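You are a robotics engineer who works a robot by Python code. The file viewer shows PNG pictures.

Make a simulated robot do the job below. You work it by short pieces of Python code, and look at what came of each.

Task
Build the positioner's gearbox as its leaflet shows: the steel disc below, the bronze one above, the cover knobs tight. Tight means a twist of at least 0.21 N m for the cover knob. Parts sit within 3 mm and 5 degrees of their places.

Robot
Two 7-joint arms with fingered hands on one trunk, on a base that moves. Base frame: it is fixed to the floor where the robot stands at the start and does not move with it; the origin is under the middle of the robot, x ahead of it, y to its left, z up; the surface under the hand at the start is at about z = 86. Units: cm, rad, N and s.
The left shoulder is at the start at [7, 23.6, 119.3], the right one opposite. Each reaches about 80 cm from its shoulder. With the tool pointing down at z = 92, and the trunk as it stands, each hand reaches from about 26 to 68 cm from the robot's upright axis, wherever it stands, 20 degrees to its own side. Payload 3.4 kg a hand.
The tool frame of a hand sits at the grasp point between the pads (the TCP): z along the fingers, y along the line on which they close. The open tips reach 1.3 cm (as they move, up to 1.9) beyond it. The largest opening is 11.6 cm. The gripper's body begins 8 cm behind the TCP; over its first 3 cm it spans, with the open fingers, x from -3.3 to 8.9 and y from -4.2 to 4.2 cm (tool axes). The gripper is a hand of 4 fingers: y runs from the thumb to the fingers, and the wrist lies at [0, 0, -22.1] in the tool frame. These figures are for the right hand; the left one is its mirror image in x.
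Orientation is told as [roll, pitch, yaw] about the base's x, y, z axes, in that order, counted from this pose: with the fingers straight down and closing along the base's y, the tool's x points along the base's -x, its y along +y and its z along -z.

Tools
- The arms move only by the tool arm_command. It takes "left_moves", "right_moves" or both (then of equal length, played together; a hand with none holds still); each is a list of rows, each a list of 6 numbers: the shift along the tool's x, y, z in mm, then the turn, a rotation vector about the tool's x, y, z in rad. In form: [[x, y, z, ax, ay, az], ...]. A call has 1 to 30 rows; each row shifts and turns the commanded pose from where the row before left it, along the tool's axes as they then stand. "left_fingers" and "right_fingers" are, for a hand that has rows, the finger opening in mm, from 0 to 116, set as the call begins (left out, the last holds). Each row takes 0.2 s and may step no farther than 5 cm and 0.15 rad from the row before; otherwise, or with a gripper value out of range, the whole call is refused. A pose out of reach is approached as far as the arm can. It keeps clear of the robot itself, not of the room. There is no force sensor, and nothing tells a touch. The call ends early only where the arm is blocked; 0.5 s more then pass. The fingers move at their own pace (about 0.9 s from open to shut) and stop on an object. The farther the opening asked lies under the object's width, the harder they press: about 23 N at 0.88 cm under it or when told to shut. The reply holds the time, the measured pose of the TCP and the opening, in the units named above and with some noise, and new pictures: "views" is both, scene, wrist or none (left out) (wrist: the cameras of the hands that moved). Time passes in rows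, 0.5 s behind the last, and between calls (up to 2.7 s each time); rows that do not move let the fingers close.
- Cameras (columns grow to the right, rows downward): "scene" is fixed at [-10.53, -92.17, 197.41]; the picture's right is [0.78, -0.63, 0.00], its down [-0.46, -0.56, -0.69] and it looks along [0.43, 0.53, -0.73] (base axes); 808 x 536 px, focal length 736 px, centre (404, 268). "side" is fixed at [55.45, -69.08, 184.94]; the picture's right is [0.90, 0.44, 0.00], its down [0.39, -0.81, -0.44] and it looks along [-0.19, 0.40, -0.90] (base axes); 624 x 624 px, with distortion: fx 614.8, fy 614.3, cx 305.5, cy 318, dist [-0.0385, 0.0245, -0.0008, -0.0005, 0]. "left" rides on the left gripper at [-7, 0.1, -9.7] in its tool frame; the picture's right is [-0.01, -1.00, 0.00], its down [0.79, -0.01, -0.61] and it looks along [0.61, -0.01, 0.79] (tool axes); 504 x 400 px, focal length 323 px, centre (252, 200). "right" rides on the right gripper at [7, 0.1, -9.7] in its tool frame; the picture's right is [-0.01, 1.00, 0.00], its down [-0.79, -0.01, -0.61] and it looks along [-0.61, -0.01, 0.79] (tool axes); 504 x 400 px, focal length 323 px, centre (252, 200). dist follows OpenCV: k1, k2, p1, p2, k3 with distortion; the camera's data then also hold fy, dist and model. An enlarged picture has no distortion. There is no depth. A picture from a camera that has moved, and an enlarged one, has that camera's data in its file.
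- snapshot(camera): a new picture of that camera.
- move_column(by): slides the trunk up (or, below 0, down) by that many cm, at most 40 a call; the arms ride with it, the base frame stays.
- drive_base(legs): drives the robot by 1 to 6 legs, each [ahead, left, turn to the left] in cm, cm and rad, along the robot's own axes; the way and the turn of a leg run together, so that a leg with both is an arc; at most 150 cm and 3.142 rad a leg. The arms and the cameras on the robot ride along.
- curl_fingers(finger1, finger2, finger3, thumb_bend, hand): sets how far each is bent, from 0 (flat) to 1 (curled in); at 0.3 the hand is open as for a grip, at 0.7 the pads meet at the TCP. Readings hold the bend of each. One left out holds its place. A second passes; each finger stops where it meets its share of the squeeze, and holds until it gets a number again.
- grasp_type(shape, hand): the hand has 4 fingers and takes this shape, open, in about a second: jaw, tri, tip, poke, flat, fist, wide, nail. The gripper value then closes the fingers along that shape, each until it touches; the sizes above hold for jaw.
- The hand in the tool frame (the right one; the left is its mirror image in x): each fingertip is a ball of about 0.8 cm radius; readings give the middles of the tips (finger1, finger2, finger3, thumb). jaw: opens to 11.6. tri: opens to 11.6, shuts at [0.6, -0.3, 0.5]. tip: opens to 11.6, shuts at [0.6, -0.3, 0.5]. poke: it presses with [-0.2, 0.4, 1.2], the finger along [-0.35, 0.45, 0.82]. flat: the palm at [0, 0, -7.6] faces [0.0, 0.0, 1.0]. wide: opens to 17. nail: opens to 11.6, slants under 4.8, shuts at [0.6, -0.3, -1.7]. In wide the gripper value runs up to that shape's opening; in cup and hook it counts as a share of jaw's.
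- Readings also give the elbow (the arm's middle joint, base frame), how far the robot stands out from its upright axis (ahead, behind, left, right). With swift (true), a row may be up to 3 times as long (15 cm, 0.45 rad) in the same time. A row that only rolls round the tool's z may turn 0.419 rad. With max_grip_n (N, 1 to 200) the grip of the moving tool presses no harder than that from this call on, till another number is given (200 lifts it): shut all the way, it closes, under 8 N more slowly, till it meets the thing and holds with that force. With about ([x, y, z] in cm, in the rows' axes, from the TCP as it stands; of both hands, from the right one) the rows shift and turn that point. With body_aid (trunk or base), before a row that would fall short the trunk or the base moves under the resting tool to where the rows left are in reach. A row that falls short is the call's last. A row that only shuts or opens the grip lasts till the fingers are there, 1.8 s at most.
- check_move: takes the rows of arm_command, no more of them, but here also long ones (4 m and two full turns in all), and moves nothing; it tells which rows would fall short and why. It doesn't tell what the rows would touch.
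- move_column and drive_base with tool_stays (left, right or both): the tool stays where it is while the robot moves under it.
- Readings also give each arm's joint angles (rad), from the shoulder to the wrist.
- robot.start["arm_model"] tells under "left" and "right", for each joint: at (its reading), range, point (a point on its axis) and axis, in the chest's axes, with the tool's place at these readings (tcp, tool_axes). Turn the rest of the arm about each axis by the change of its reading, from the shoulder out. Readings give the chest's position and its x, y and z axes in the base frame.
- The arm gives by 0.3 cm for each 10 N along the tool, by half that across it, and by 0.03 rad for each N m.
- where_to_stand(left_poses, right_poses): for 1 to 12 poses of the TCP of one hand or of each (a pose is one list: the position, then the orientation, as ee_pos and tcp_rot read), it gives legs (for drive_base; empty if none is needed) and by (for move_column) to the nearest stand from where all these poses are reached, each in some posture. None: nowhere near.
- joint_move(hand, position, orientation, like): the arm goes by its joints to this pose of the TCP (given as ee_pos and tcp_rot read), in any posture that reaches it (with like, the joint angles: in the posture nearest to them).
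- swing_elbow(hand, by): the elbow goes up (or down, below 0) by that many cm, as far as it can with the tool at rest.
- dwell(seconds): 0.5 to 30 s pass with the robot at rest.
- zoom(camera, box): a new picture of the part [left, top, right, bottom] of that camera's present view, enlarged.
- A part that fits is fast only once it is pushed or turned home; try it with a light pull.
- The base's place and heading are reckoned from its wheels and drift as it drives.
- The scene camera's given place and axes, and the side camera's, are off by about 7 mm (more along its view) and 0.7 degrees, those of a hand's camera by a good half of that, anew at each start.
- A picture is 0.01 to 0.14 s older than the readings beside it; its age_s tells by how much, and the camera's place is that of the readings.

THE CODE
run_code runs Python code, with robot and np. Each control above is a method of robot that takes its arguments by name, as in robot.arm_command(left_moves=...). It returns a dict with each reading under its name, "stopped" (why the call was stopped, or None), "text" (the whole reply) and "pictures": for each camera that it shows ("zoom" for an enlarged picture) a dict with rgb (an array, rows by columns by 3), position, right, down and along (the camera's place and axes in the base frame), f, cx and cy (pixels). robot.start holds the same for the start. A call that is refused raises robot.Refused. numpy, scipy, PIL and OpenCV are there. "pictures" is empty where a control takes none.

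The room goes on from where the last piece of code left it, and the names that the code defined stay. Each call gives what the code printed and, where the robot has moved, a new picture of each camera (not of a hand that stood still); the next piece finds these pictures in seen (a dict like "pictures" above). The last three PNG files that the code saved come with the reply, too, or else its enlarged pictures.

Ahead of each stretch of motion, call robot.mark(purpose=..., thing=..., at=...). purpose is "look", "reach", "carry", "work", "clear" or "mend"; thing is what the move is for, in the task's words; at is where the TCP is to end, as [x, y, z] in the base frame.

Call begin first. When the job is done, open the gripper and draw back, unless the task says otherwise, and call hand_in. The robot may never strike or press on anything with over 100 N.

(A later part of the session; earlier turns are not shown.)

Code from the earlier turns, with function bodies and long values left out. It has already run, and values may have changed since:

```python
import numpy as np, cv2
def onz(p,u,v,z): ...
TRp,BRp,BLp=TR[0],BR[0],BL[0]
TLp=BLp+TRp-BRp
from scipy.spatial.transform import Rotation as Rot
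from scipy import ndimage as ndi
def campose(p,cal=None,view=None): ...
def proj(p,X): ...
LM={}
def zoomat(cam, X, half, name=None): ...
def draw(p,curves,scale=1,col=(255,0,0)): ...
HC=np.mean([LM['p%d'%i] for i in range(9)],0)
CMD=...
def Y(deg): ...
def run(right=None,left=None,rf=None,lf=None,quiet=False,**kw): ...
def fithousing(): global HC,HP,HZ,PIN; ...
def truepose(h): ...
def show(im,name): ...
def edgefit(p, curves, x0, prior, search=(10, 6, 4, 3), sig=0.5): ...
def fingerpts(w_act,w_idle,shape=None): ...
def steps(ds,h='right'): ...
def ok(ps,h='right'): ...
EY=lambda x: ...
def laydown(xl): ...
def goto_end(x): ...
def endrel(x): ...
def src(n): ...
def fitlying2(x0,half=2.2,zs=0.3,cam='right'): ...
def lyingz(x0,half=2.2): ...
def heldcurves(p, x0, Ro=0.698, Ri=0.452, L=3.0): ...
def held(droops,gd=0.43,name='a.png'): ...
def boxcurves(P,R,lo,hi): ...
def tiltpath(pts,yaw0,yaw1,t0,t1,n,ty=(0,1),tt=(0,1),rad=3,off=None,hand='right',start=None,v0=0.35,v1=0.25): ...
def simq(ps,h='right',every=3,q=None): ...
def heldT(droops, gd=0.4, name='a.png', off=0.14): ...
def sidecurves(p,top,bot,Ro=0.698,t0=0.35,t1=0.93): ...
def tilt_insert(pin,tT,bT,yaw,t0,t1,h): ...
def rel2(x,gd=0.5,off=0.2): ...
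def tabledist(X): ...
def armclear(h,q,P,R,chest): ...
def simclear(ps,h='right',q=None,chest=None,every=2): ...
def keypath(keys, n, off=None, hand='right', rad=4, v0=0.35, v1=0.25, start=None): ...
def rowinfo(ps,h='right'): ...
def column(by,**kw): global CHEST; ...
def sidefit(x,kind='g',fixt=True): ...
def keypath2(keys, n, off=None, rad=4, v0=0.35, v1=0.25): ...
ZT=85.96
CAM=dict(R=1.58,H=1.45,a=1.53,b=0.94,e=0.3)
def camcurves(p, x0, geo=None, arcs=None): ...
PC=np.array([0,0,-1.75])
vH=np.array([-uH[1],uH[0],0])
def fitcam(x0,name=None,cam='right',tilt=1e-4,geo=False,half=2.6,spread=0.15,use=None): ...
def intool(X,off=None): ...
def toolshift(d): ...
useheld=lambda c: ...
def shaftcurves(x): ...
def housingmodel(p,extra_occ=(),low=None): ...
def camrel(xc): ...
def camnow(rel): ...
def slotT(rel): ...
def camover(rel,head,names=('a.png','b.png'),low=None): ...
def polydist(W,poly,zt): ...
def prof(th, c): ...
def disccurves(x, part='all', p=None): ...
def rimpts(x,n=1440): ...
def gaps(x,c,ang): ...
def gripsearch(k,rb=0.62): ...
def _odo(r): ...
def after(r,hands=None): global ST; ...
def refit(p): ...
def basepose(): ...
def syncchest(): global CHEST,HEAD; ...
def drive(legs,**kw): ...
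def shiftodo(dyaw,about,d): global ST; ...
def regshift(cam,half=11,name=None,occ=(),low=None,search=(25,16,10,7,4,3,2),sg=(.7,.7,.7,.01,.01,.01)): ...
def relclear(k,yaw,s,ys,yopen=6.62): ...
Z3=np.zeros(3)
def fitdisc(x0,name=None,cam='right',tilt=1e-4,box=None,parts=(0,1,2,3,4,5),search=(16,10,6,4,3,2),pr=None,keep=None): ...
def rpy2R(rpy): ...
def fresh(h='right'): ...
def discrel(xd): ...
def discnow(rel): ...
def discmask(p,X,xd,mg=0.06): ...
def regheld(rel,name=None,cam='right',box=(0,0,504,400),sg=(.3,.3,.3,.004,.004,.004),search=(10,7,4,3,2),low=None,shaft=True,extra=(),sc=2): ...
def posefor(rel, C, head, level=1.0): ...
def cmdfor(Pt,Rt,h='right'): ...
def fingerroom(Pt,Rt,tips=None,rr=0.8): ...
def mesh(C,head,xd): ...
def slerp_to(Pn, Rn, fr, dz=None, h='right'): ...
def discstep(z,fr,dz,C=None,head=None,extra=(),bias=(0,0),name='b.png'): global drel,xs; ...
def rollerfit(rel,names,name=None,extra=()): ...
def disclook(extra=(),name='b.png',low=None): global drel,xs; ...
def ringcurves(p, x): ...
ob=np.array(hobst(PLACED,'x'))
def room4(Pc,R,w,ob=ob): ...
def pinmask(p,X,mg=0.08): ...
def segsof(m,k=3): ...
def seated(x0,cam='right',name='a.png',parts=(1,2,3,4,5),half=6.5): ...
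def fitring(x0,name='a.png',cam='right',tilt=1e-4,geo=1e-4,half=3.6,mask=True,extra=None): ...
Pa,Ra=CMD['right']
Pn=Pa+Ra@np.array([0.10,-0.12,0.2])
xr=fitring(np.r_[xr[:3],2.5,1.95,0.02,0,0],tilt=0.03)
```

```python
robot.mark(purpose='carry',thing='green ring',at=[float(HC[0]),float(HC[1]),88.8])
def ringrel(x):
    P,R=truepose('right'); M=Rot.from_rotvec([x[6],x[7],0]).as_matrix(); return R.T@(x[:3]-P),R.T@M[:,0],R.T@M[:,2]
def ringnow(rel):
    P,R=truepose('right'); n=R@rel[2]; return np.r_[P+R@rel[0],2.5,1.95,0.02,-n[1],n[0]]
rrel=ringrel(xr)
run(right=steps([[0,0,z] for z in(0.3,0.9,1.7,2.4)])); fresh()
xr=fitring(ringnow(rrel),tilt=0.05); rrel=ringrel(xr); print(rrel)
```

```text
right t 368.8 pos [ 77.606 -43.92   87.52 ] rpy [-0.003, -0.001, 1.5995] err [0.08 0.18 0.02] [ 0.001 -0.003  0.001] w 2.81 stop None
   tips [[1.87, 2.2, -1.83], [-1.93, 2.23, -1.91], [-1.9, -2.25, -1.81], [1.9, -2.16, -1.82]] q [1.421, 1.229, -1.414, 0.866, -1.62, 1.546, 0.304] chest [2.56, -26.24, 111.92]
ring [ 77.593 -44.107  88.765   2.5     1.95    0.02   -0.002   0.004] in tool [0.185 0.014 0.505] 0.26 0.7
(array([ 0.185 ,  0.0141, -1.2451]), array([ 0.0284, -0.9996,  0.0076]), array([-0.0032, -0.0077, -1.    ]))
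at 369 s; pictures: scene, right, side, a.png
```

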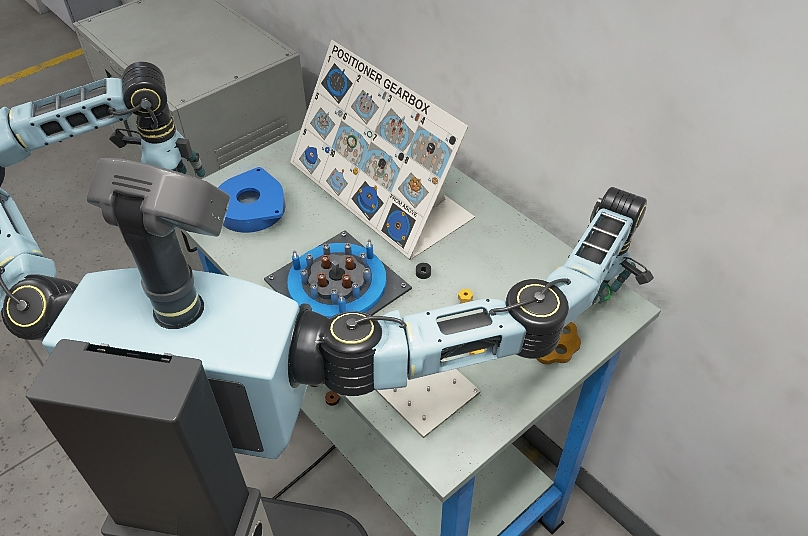

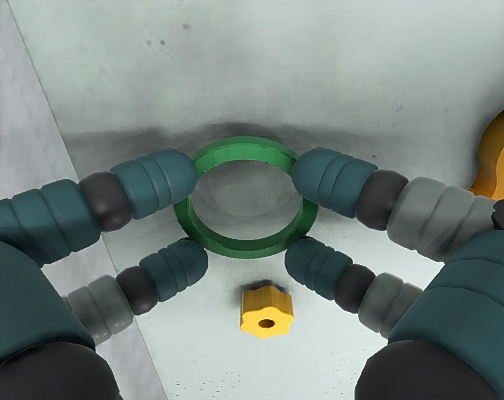

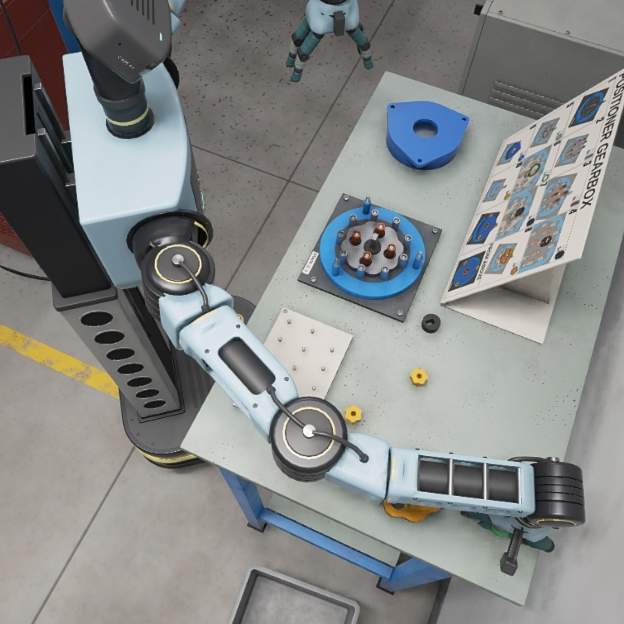

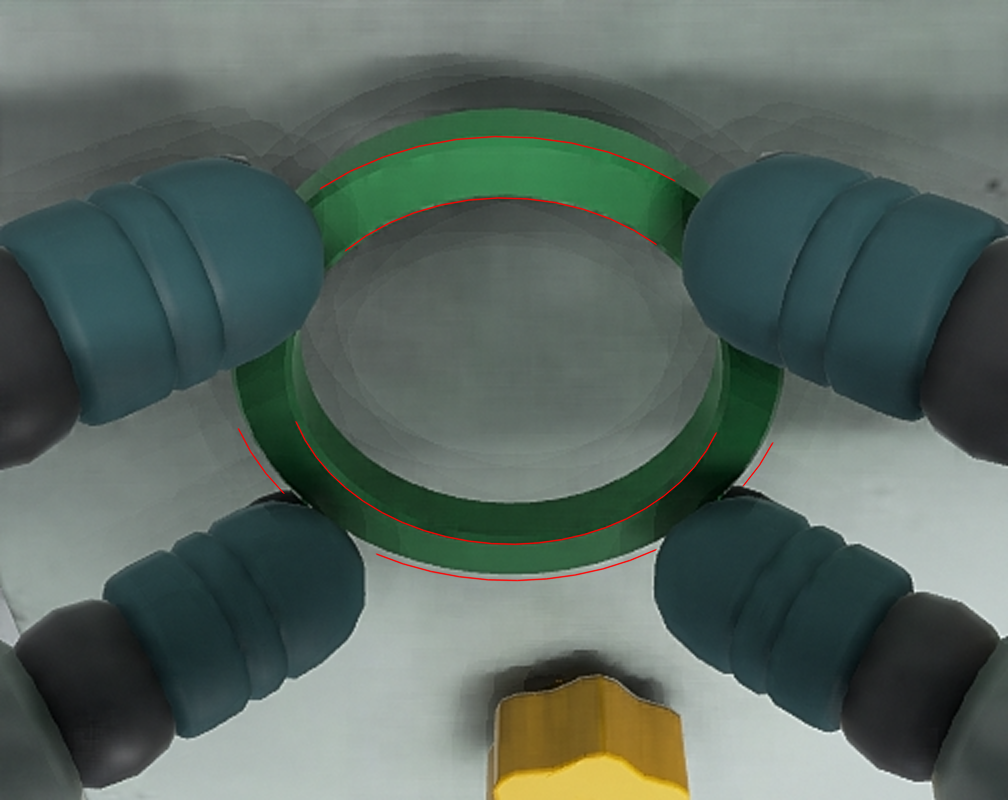

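```python
def ringsil(p,x):
    # silhouette of a chamfered ring; x: top centre, Ro,Ri,H,tx,ty
    o,_=campose(p); C=x[:3]; a0=np.arctan2(*(o-C)[[1,0]]); M=Rot.from_rotvec([x[6],x[7],0]).as_matrix(); n=M[:,2]; ch=0.05
    e=lambda th_:np.stack([np.cos(th_),np.sin(th_),0*th_],-1)@M.T
    t=np.linspace(-1.9,1.9,60); t2=np.linspace(-1.0,1.0,30); t3=np.linspace(-1.3,1.3,40)
    return [C+x[3]*e(a0+np.pi+t)-n*ch,C-n*(x[5]-ch)+x[3]*e(a0+t2),C+x[4]*e(a0+t2)-n*ch,C-n*(x[5]-ch)+x[4]*e(a0+np.pi+t3)]
def fingermask(p,X,grow=5):
    im=np.asarray(p['rgb']).astype(float); tl=(im[...,2]>im[...,1]*0.93)&(im[...,0]<im[...,1]*0.8)
    m=ndi.binary_dilation(ndi.binary_opening(tl,iterations=2),iterations=grow); uv=np.round(proj(p,X)).astype(int); uv[:,0]=uv[:,0].clip(0,m.shape[1]-1); uv[:,1]=uv[:,1].clip(0,m.shape[0]-1)
    return ~m[uv[:,1],uv[:,0]]
def fitring2(x0,name='a.png',tilt=0.05,geo=1e-4,search=(12,8,5,3,2),extra=None):
    x0=np.array(x0,float); x0[3:6]=RING; p=zoomat('right',x0[:3],3.3); cs0=ringsil(p,x0)
    sg_=[(i,s) for i in range(4) for s in segsof(fingermask(p,cs0[i],12)&(True if extra is None else extra(p,cs0[i])))]
    def cv(x):
        cs=ringsil(p,x); return [cs[i][s] for i,s in sg_]
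    x,e,inl=edgefit(p,cv,x0,np.array([.5,.5,.5,1e-4,geo,geo,tilt,tilt]),search=search)
    P,R=truepose('right'); print('ring',x.round(3),'in tool',(R.T@(x[:3]-P)).round(3),round(e,2),round(inl,2)); show(draw(p,cv(x),2),name); return x
RING=np.array([2.5,1.95,0.57])
Pq,Rq=truepose('right')
xr=fitring2(np.r_[Pq+Rq@np.array([0,0,-0.95]),RING,0,0],geo=0.05)
```

```text
ring [ 77.591 -43.947  88.506   2.5     1.943   0.571   0.013   0.003] in tool [ 0.025  0.013 -0.986] 0.11 0.93
at 369 s; pictures: a.png
```

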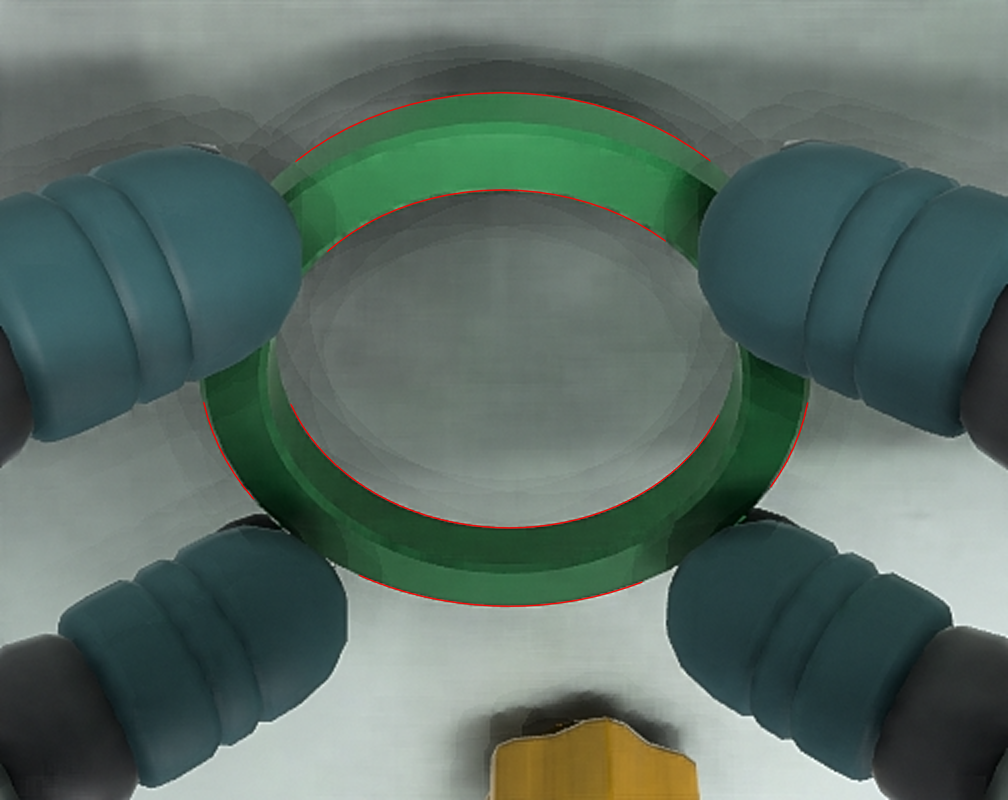

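```python
RING=np.array([2.5,1.945,0.57]); rrel=ringrel(xr)
ps=keypath([(CMD['right'][0],91.6,0),([73,-41,88.6],91.6,0),([62,-32.5,88.8],91.6,0)],11,off=Z3,rad=3,v0=.2,v1=.25); rowinfo(ps)
run(right=ps); fresh()
xr=fitring2(ringnow(rrel)); rrel=ringrel(xr); print(rrel)
```

```text
max step 21.0 max turn 0.0 n 11
right t 371.6 pos [ 62.047 -32.065  88.72 ] rpy [-0.005, 0.001, 1.5995] err [ 0.05  0.43 -0.08] [-0.001 -0.005  0.001] w 2.81 stop None
   tips [[1.87, 2.2, -1.83], [-1.93, 2.23, -1.91], [-1.89, -2.11, -1.74], [1.95, -2.07, -1.75]] q [1.353, 1.482, -1.365, 1.834, -1.597, 1.562, 1.021] chest [2.52, -26.23, 111.92]
ring [ 62.029 -32.081  89.701   2.5     1.945   0.57    0.007  -0.001] in tool [ 0.016  0.014 -0.981] 0.17 0.91
(array([ 0.0163,  0.0135, -0.9814]), array([ 0.0284, -0.9996,  0.0044]), array([ 0.0079, -0.0042, -1.    ]))
at 372 s; pictures: scene, right, side, a.png
```

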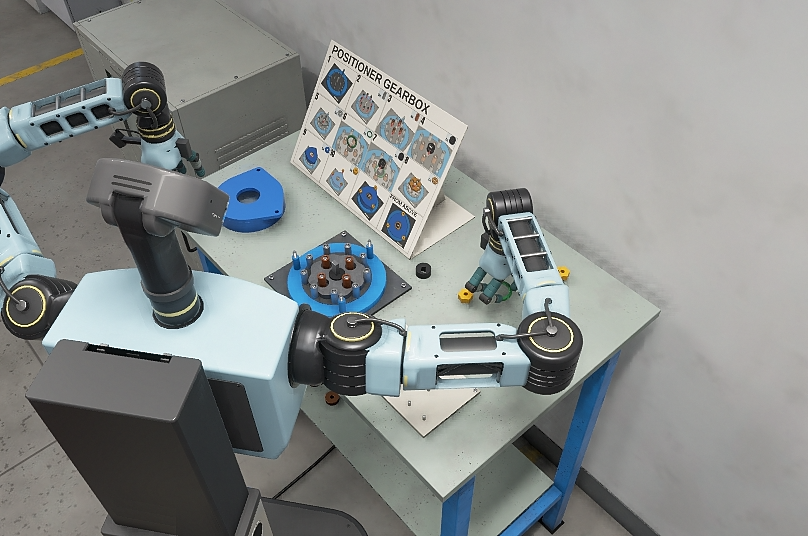

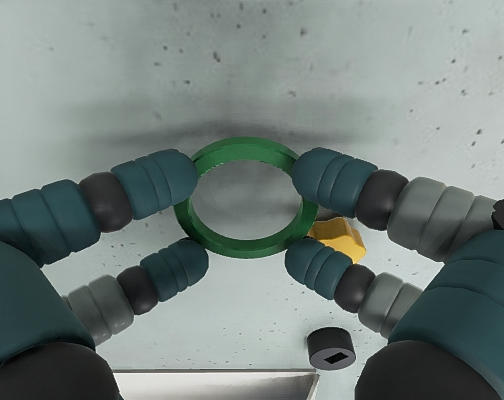

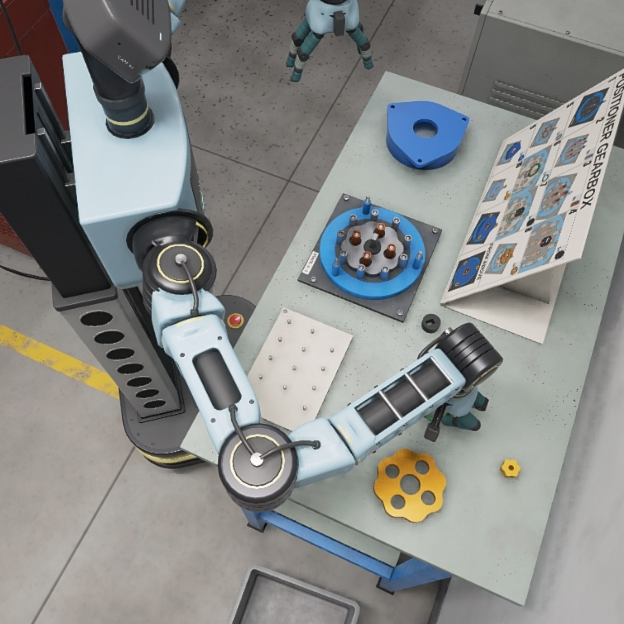

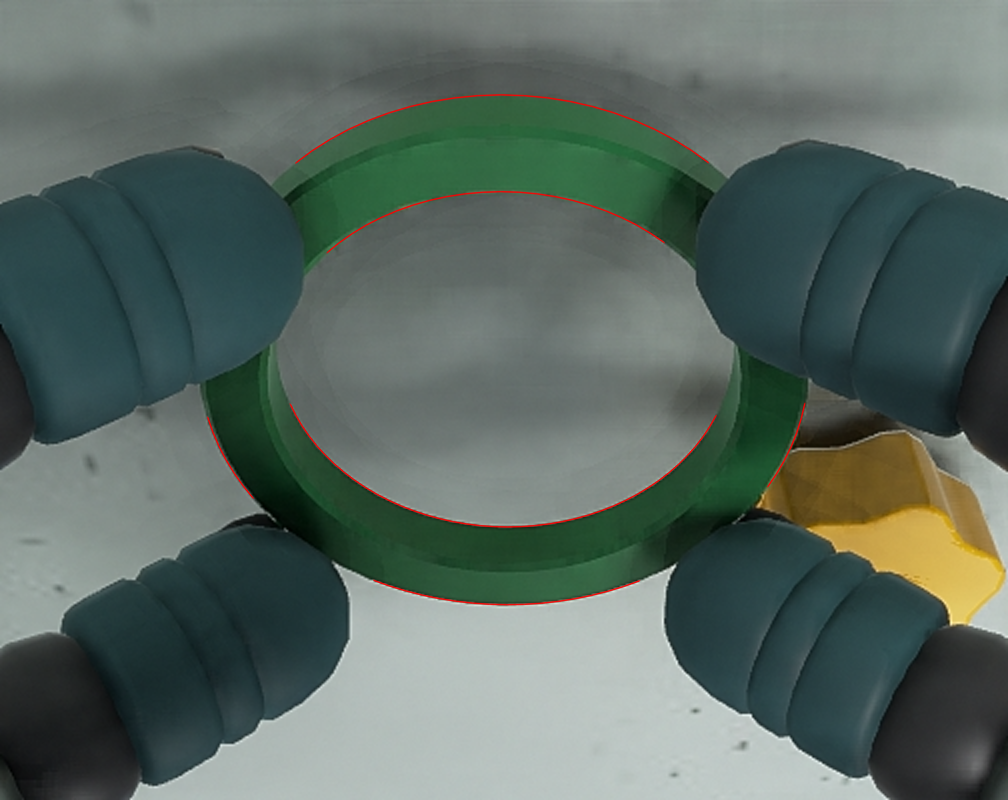

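```python
Pe=np.r_[HC[:2],HZ+0.35+0.57]-Y(91.6)@rrel[0]-np.array([0.05,0.2,0.05]); print(Pe)
ps=keypath([(CMD['right'][0],91.6,0),([54,-26.5,92.2],91.6,0),([46,-19.5,93.8],91.6,0),(np.r_[Pe[:2],93.8],91.6,0),(Pe,91.6,0)],21,off=Z3,rad=1.6,v0=.25,v1=.12); rowinfo(ps); ok(ps)
print(np.array([p_[0] for p_ in ps[-9:]]).round(2))
run(right=ps); fresh()
xr=fitring2(ringnow(rrel)); rrel=ringrel(xr)
def ringocc(rel):
    x=ringnow(rel); return [(x[:3]+[2.22*np.cos(a),2.22*np.sin(a),-0.28],0.48) for a in np.linspace(0,2*np.pi,60)]
dH,rv=regshift('right',name='b.png',low=89.3,occ=ringocc(rrel),sg=(.4,.4,.4,.003,.003,.004),search=(10,7,4,3,2)); x_=ringnow(rrel); print('ring off',x_[:2]-HC[:2],x_[2]-0.57,x_[6:])
```

```text
[40.6482 -8.4941 90.9734]
max step 21.0 max turn 0.0 n 21
[[ 44.7  -16.83  93.8 ]
 [ 43.77 -14.92  93.8 ]
 [ 42.84 -13.01  93.8 ]
 [ 41.92 -11.1   93.8 ]
 [ 41.13  -9.48  93.75]
 [ 40.74  -8.68  93.14]
 [ 40.65  -8.49  92.2 ]
 [ 40.65  -8.49  91.41]
 [ 40.65  -8.49  90.97]]
right t 377.1 pos [40.671 -8.15  90.88 ] rpy [-0.005, 0.001, 1.5995] err [ 0.02  0.34 -0.09] [-0.001 -0.005  0.001] w 2.81 stop None
   tips [[1.87, 2.2, -1.83], [-1.93, 2.23, -1.91], [-1.89, -2.11, -1.74], [1.95, -2.07, -1.75]] q [1.499, 0.703, -1.445, 1.997, -1.593, 1.667, 1.96] chest [2.55, -26.06, 111.56]
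ring [40.656 -8.169 91.881  2.5    1.945  0.57   0.002 -0.002] in tool [ 0.019  0.011 -1.001] 0.15 0.95
housing reg right [ 0.006 -0.072 -0.083 -0.004  0.004  0.004] n 268 med 0.41 inl 0.71
right shift at housing [-0.053 -0.066  0.049] rot [ 0.004   0.0054 -0.0011] tcp shift [-0.048 -0.07   0.05 ]
ring off [-0.0717  0.0679] 91.3605291627223 [0.0064 0.0032]
at 377 s; pictures: scene, right, side, a.png, b.png
```

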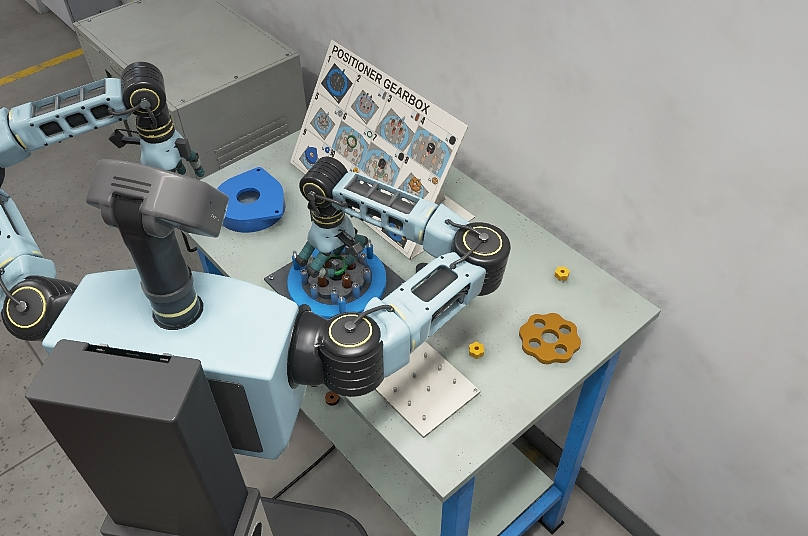

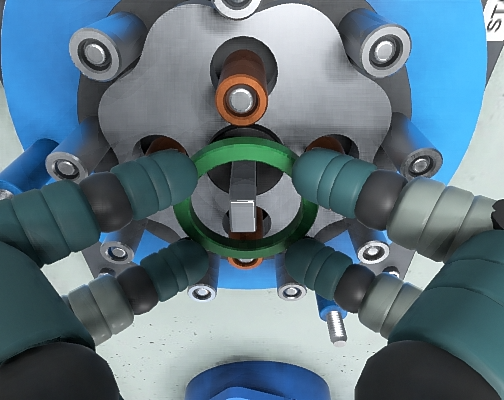

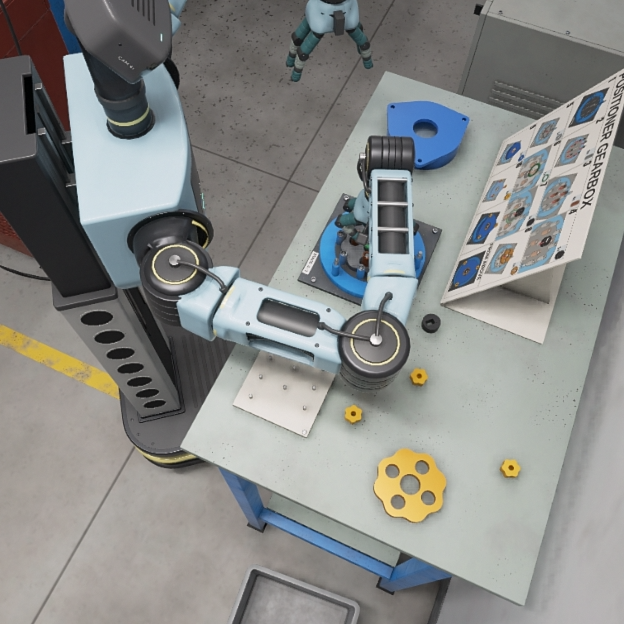

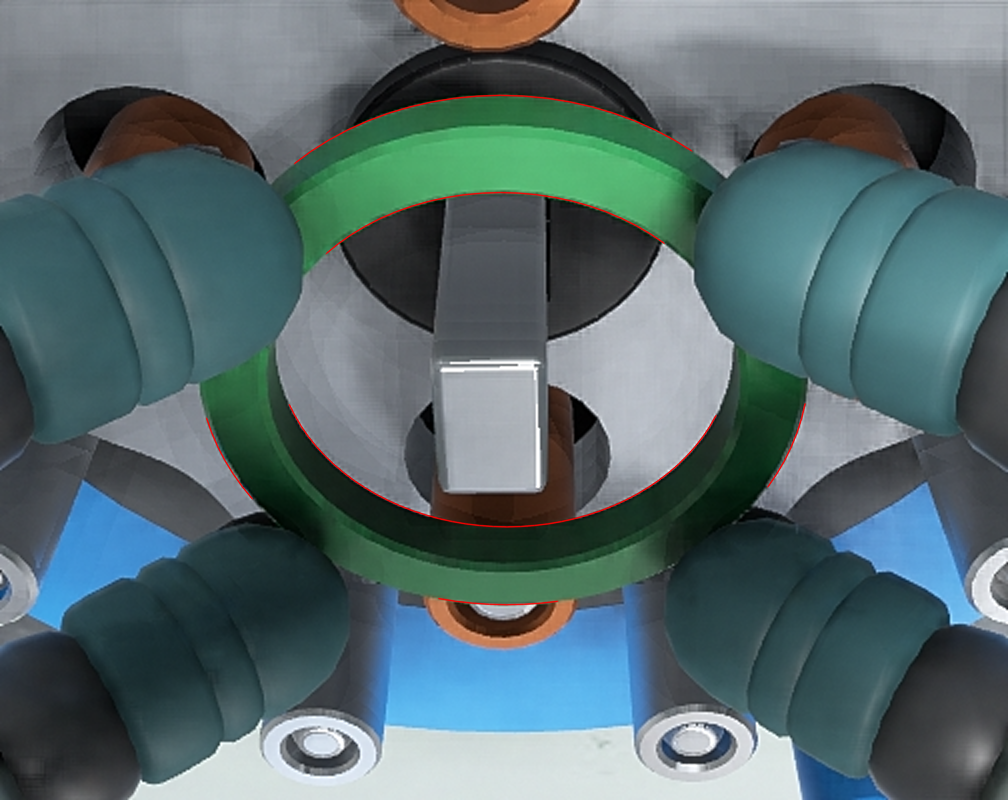

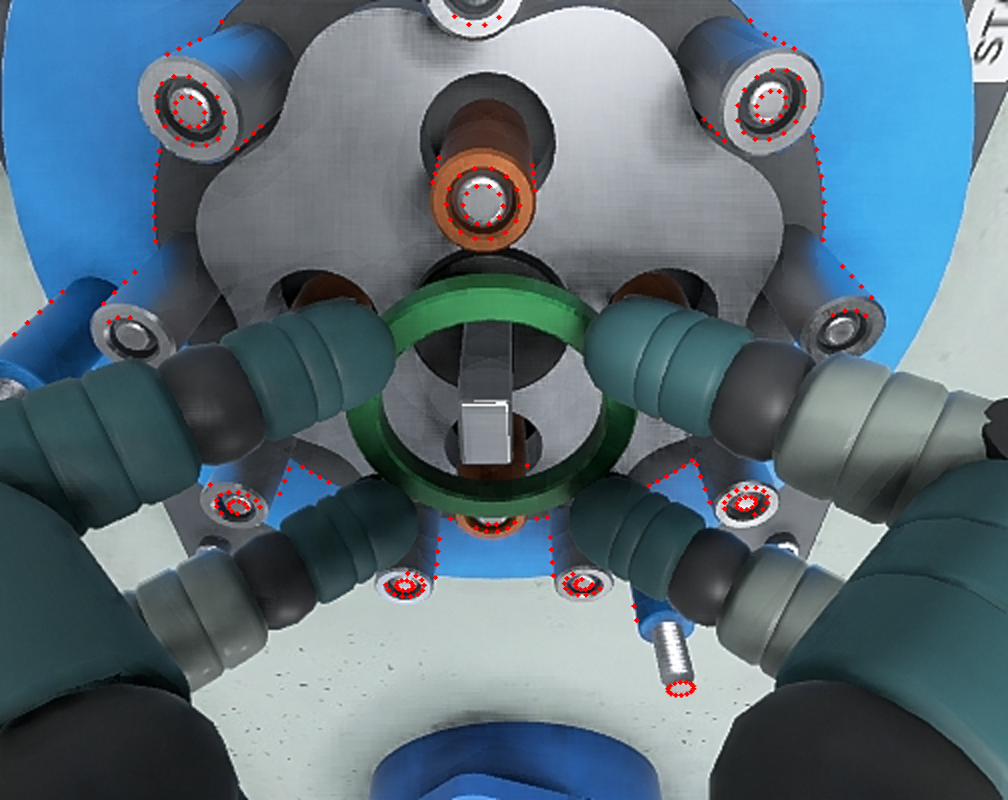

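```python
Pa,Ra=CMD['right']; Pn=Pa+np.array([0.07,-0.08,-1.35])
run(right=slerp_to(Pn,Ra,[.7,1,1,1,1,1],[.06,.16,.35,.6,.85,1])); fresh()
xr=fitring2(ringnow(rrel)); rrel=ringrel(xr)
dH,rv=regshift('right',name='b.png',low=89.3,occ=ringocc(rrel),sg=(.4,.4,.4,.003,.003,.004),search=(10,7,4,3,2)); x_=ringnow(rrel); print('ring off',x_[:2]-HC[:2],x_[2]-0.57,x_[6:])
```

```text
right t 378.7 pos [40.78  -8.261 89.61 ] rpy [-0.005, 0.001, 1.5995] err [ 0.06  0.31 -0.01] [-0.001 -0.005  0.001] w 2.81 stop None
   tips [[1.87, 2.2, -1.83], [-1.93, 2.23, -1.91], [-1.89, -2.11, -1.74], [1.95, -2.07, -1.75]] q [1.477, 0.712, -1.463, 2.004, -1.621, 1.644, 1.957] chest [2.55, -26.07, 111.56]
ring [40.765 -8.272 90.6    2.5    1.945  0.57   0.005 -0.002] in tool [ 0.011  0.011 -0.99 ] 0.17 0.8
housing reg right [ 0.041 -0.153 -0.083 -0.004  0.003  0.004] n 266 med 0.52 inl 0.67
right shift at housing [-0.074 -0.135  0.002] rot [ 0.0041  0.0047 -0.001 ] tcp shift [-0.076 -0.133  0.001]
ring off [ 0.0082 -0.0984] 90.03173041010625 [0.0087 0.0022]
at 379 s; pictures: scene, right, side, a.png, b.png
```

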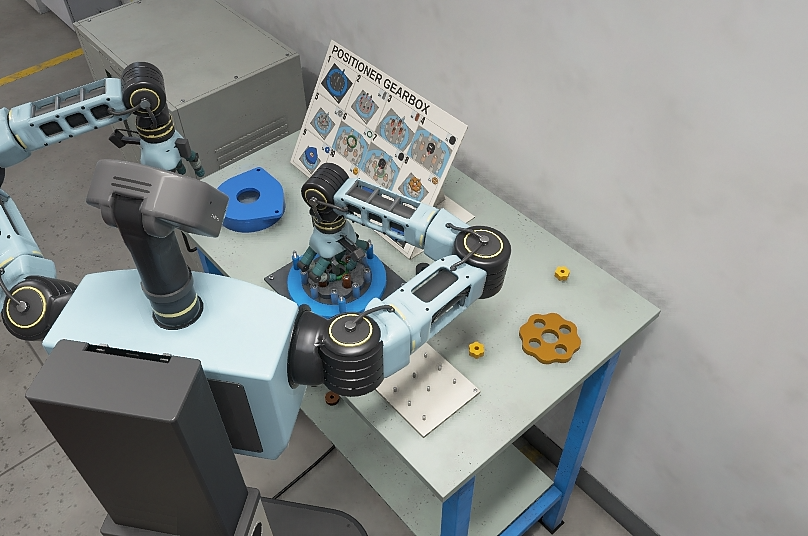

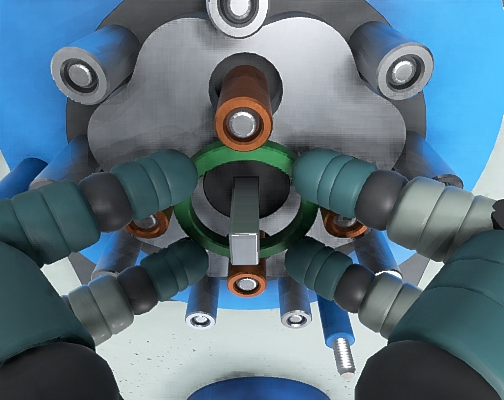

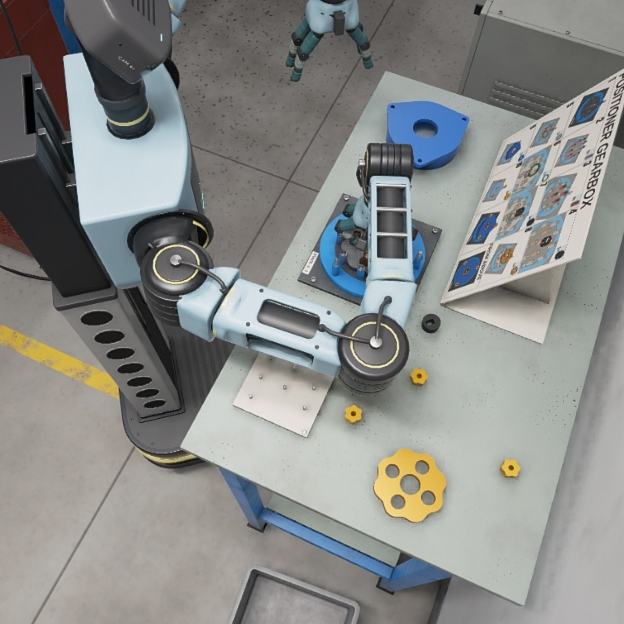

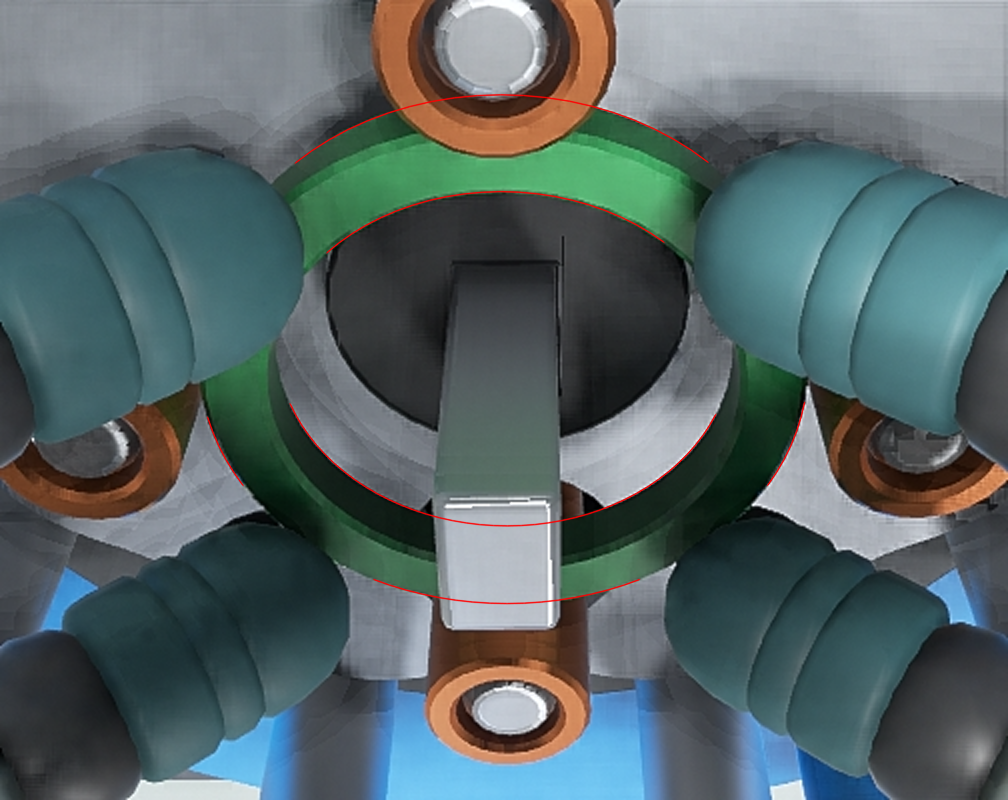

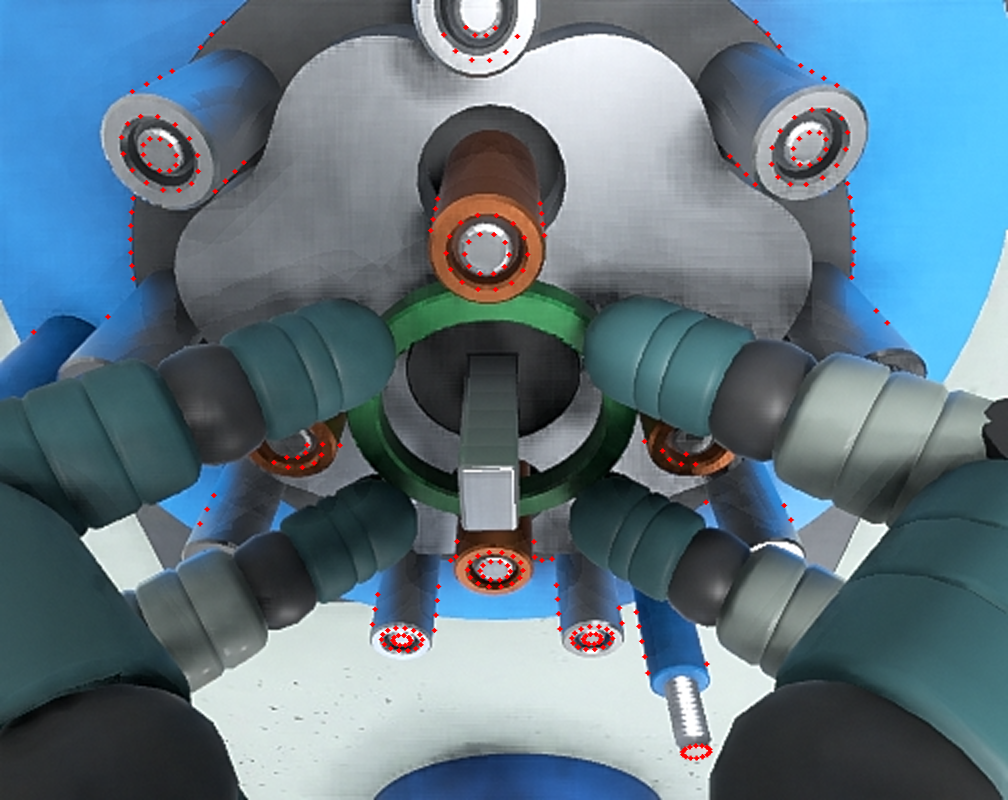

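```python
Pa,Ra=CMD['right']; Pn=Pa+np.array([-0.01,0.09,-0.77])
run(right=slerp_to(Pn,Ra,[.7,1,1,1],[.25,.55,.85,1])); fresh()
xr=fitring2(ringnow(rrel),extra=lambda p,c:pinmask(p,c,0.1) if False else np.ones(len(c),bool)); rrel=ringrel(xr)
dH,rv=regshift('right',name='b.png',low=89.3,occ=ringocc(rrel),sg=(.4,.4,.4,.003,.003,.004),search=(10,7,4,3,2)); x_=ringnow(rrel); print('ring off',x_[:2]-HC[:2],x_[2]-0.57,x_[6:])
```

```text
right t 379.7 pos [40.511 -8.18  88.85 ] rpy [-0.005, -0.001, 1.5995] err [-0.2  0.3 -0. ] [ 0.001 -0.005  0.001] w 2.79 stop None
   tips [[1.87, 2.2, -1.83], [-1.93, 2.23, -1.91], [-1.89, -2.11, -1.74], [1.95, -2.07, -1.75]] q [1.464, 0.709, -1.473, 1.998, -1.639, 1.63, 1.955] chest [2.54, -26.08, 111.57]
ring [40.493 -8.195 89.829  2.5    1.945  0.57   0.007 -0.002] in tool [ 0.013  0.014 -0.98 ] 0.29 0.74
housing reg right [-0.209 -0.067 -0.07  -0.003  0.003  0.003] n 273 med 0.57 inl 0.61
right shift at housing [ 0.182 -0.068  0.034] rot [ 0.0027  0.0041 -0.0007] tcp shift [ 0.177 -0.065  0.034]
ring off [-0.0109  0.0477] 89.2936582495864 [0.0094 0.0024]
at 380 s; pictures: scene, right, side, a.png, b.png
```

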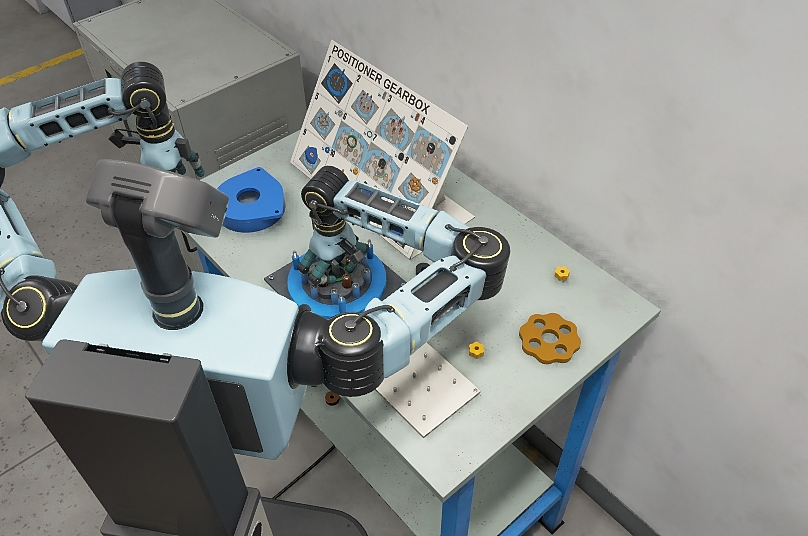

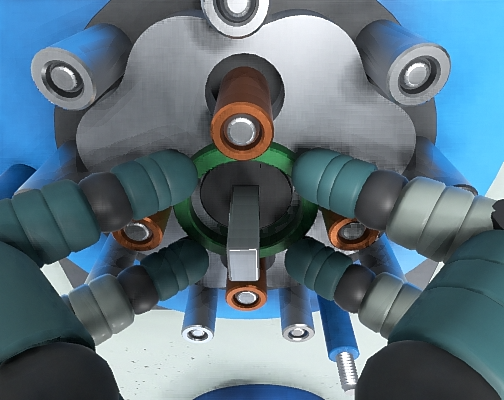

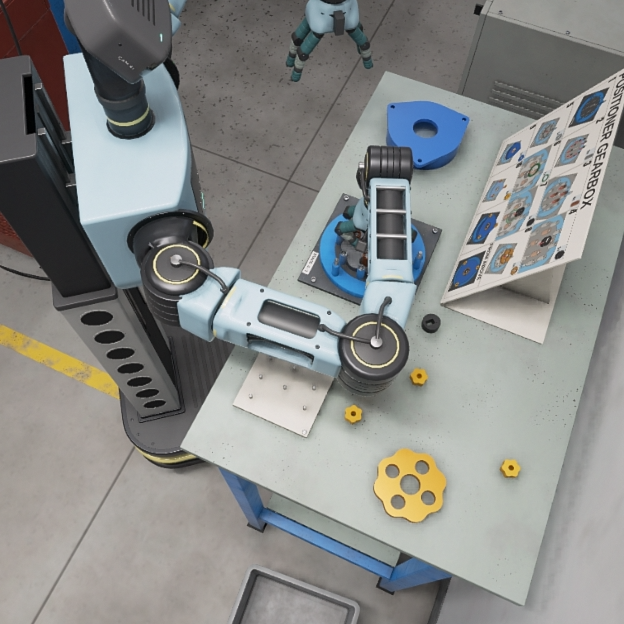

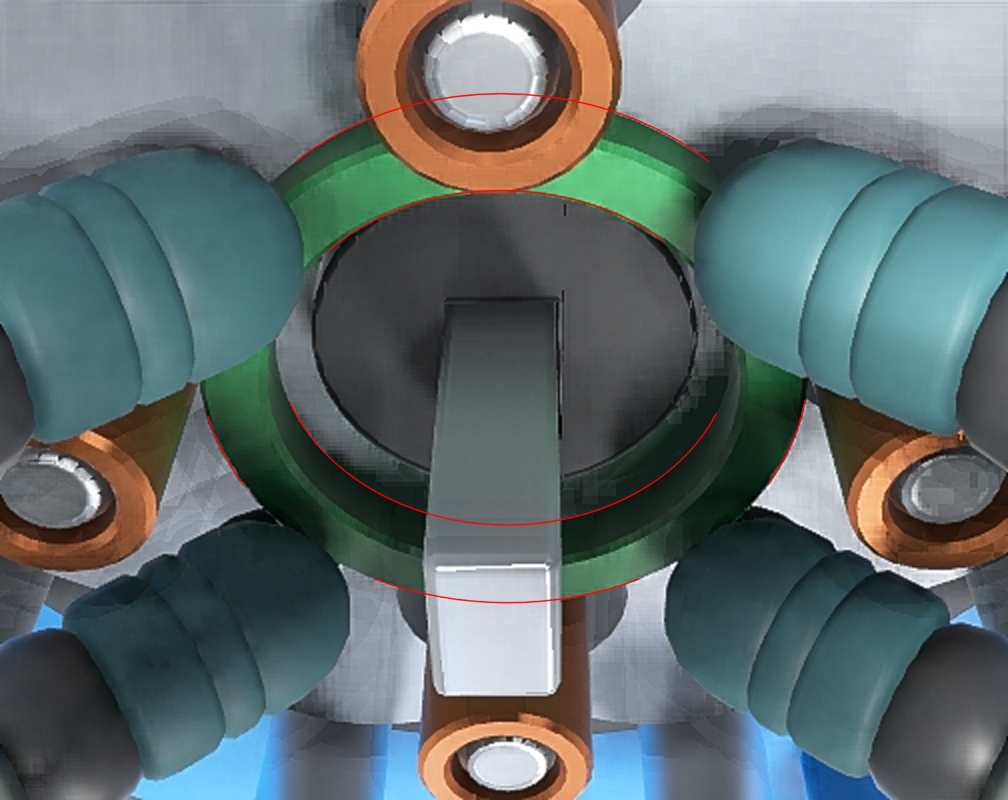

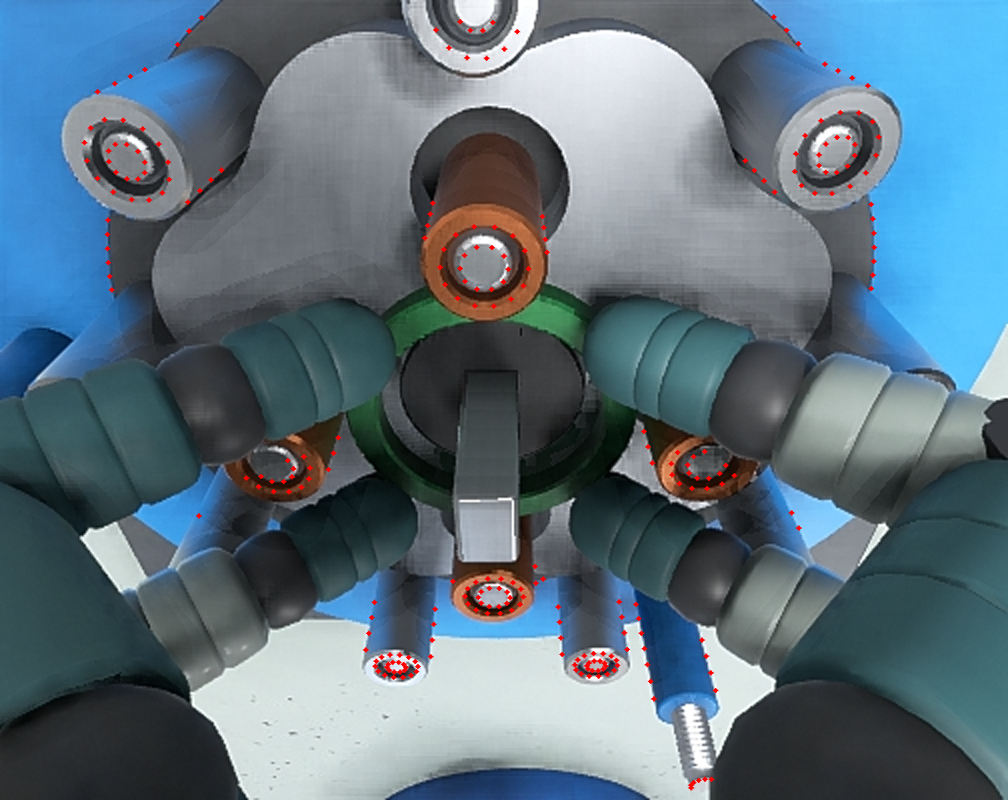

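```python
print({k:np.round(v,2) for k,v in LM.items() if k not in PIN}); print(TLp,TRp,BLp,CAM)
pa=zoomat('side',[56,-13,87],6); pb=zoomat('scene',[56,-13,87],6)
show(pa['rgb'],'a.png'); show(pb['rgb'],'b.png')
```

```text
{'g0': array([ 33.23, -27.89,  89.79]), 'g1': array([ 33.35, -31.69,  89.78]), 'g2': array([ 33.44, -35.48,  89.79]), 'g3': array([ 33.54, -39.27,  89.79]), 'g4': array([ 33.65, -43.06,  89.79]), 'g5': array([ 37.72, -27.77,  89.79]), 'g6': array([ 37.83, -31.56,  89.79]), 'g7': array([ 37.93, -35.36,  89.79]), 'g8': array([ 38.03, -39.15,  89.79]), 'h0': array([45.51, 28.01, 89.8 ]), 'h1': array([31.03, 24.61, 89.8 ]), 'h2': array([41.22, 13.78, 89.8 ]), 'o0': array([ 42.09, -28.37,  89.79]), 'o1': array([ 41.39, -34.34,  89.79]), 'o2': array([ 41.84, -38.69,  89.79]), 'o3': array([ 41.98, -42.84,  89.79]), 'db': array([ 62.9 , -44.9 ,  87.08]), 'ds': array([ 70.88, -24.35,  87.08]), 'k0': array([ 31.58, -26.25,  86.85]), 'k1': array([ 44.27, -44.47,  86.85]), 'm0': array([ 33.34, -18.33,  87.16]), 'm1': array([ 50.12, -17.66,  87.16]), 'm2': array([49.62,  1.46, 87.15]), 'm3': array([31.25,  0.98, 87.15]), 'n0': array([ 50.24, -38.46,  87.69]), 'n1': array([ 57.56, -27.62,  87.69]), 'n2': array([ 76.36, -35.71,  87.69]), 'ring': array([ 77.43, -43.93,  86.35]), 'fl': array([40.68, -8.31, 88.05]), 'o0b': array([ 42.12, -28.47,  89.79]), 'g9': array([ 18.69, -17.76,  27.54])}
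[ 67.5716  27.0215 115.794 ] [ 69.2954 -13.6762 116.4111] [53.0488 26.0555 91.3652] {'R': 1.6, 'H': 1.45, 'a': 1.56, 'b': 0.945, 'e': 0.295}
at 380 s; pictures: a.png, b.png
```

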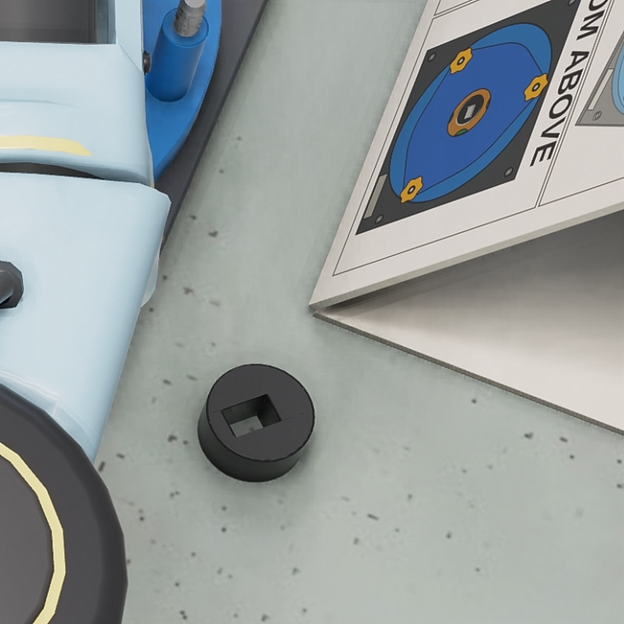

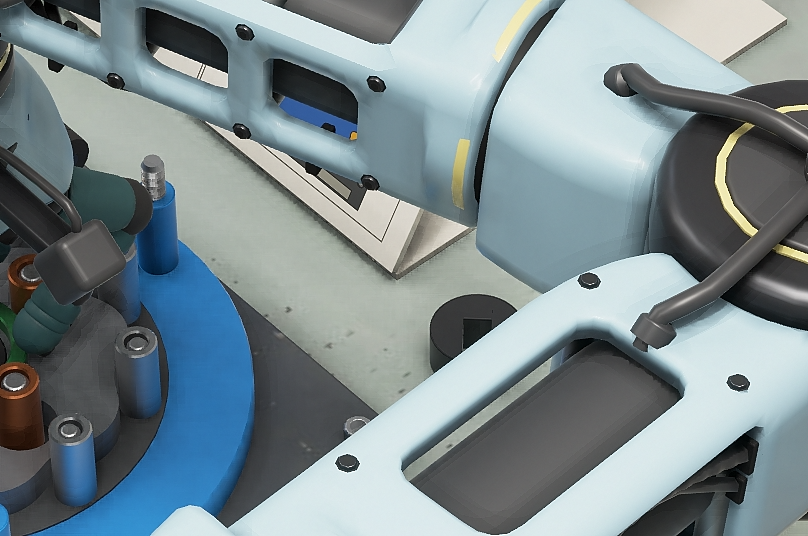

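```python
c1=onz(pa,309,306,86.2); c2=onz(pb,391,273,86.2); print(c1,c2,onz(pa,623,432,86.05),onz(pa,425,0,86.2))
LC=(c1+c2)/2
e1=TRp-LC; e1/=np.linalg.norm(e1); e2=onz(pa,425,0,86.2)-c1; e2/=np.linalg.norm(e2)
board=np.array([LC+e1*a+e2*b for a in np.arange(0,33.5,0.25) for b in np.arange(0,12,0.25)])
from scipy.spatial import cKDTree
BT=cKDTree(board)
def handpts(Pc,R,w):
    pts,rad=fingerpts(w,w,'nail'); W=[Pc+(pts-PC)@R.T]; rr=[rad]
    for x_ in(1.9,-1.9):
        for sg in(1,-1):
            k=np.array([x_,sg*(w/2+0.8+5.2*0.867),-1.75-5.2*0.5]); b=np.array([x_,sg*3.0,-8.5]); L=np.array([k+(b-k)*t for t in np.linspace(0,1,8)]); W.append(Pc+(L-PC)@R.T); rr.append(np.full(8,1.45))
    L=np.array([[x_,y_,z_] for x_ in(-2.3,2,7.9) for y_ in(-3.2,0,3.2) for z_ in(-9,-11,-13)]); W.append(Pc+(L-PC)@R.T); rr.append(np.full(len(L),1.2))
    return np.vstack(W),np.concatenate(rr)
CA=np.array([55.84,-17.0,ZT+1.45-0.42])
C2=np.r_[HC[:2]+0.3*vH[:2],0]
for yp in range(20,140,6):
    W,rr=handpts(CA,Y(yp),2.0); cl=(BT.query(W)[0]-rr).min()
    yh=yp+43.8; zs=[z for z in np.arange(90.3,92.3,0.05) if min(room4(np.r_[C2[:2],z],Y(yh),w,ob[1:])[0] for w in(0.8,1.5))>0.08]
    print(yp,round(yh),'leaflet',round(cl,2),'lowest ball z',round(zs[0],2) if zs else None)
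```

```text
[ 55.883  -12.3814  86.2   ] [ 55.9828 -12.3134  86.2   ] [ 65.7913 -12.1536  86.05  ] [55.3729 -0.5333 86.2   ]
20 64 leaflet -0.31 lowest ball z 92.1
26 70 leaflet -0.0 lowest ball z 92.1
32 76 leaflet 0.32 lowest ball z 92.1
38 82 leaflet 0.59 lowest ball z 92.1
44 88 leaflet 0.87 lowest ball z 91.95
50 94 leaflet 1.13 lowest ball z 91.5
56 100 leaflet 1.35 lowest ball z 92.05
62 106 leaflet 1.56 lowest ball z 92.1
68 112 leaflet 1.75 lowest ball z 92.1
74 118 leaflet 1.77 lowest ball z 92.1
80 124 leaflet 1.39 lowest ball z 92.1
86 130 leaflet 1.05 lowest ball z 92.1
92 136 leaflet 0.76 lowest ball z 92.0
98 142 leaflet 0.53 lowest ball z 92.0
104 148 leaflet 0.17 lowest ball z 92.05
110 154 leaflet -0.21 lowest ball z 92.05
116 160 leaflet -0.58 lowest ball z 92.05
122 166 leaflet -0.98 lowest ball z 92.0
128 172 leaflet -1.16 lowest ball z 91.75
134 178 leaflet -1.25 lowest ball z 91.45
at 380 s; pictures: none, as the robot has not moved
```

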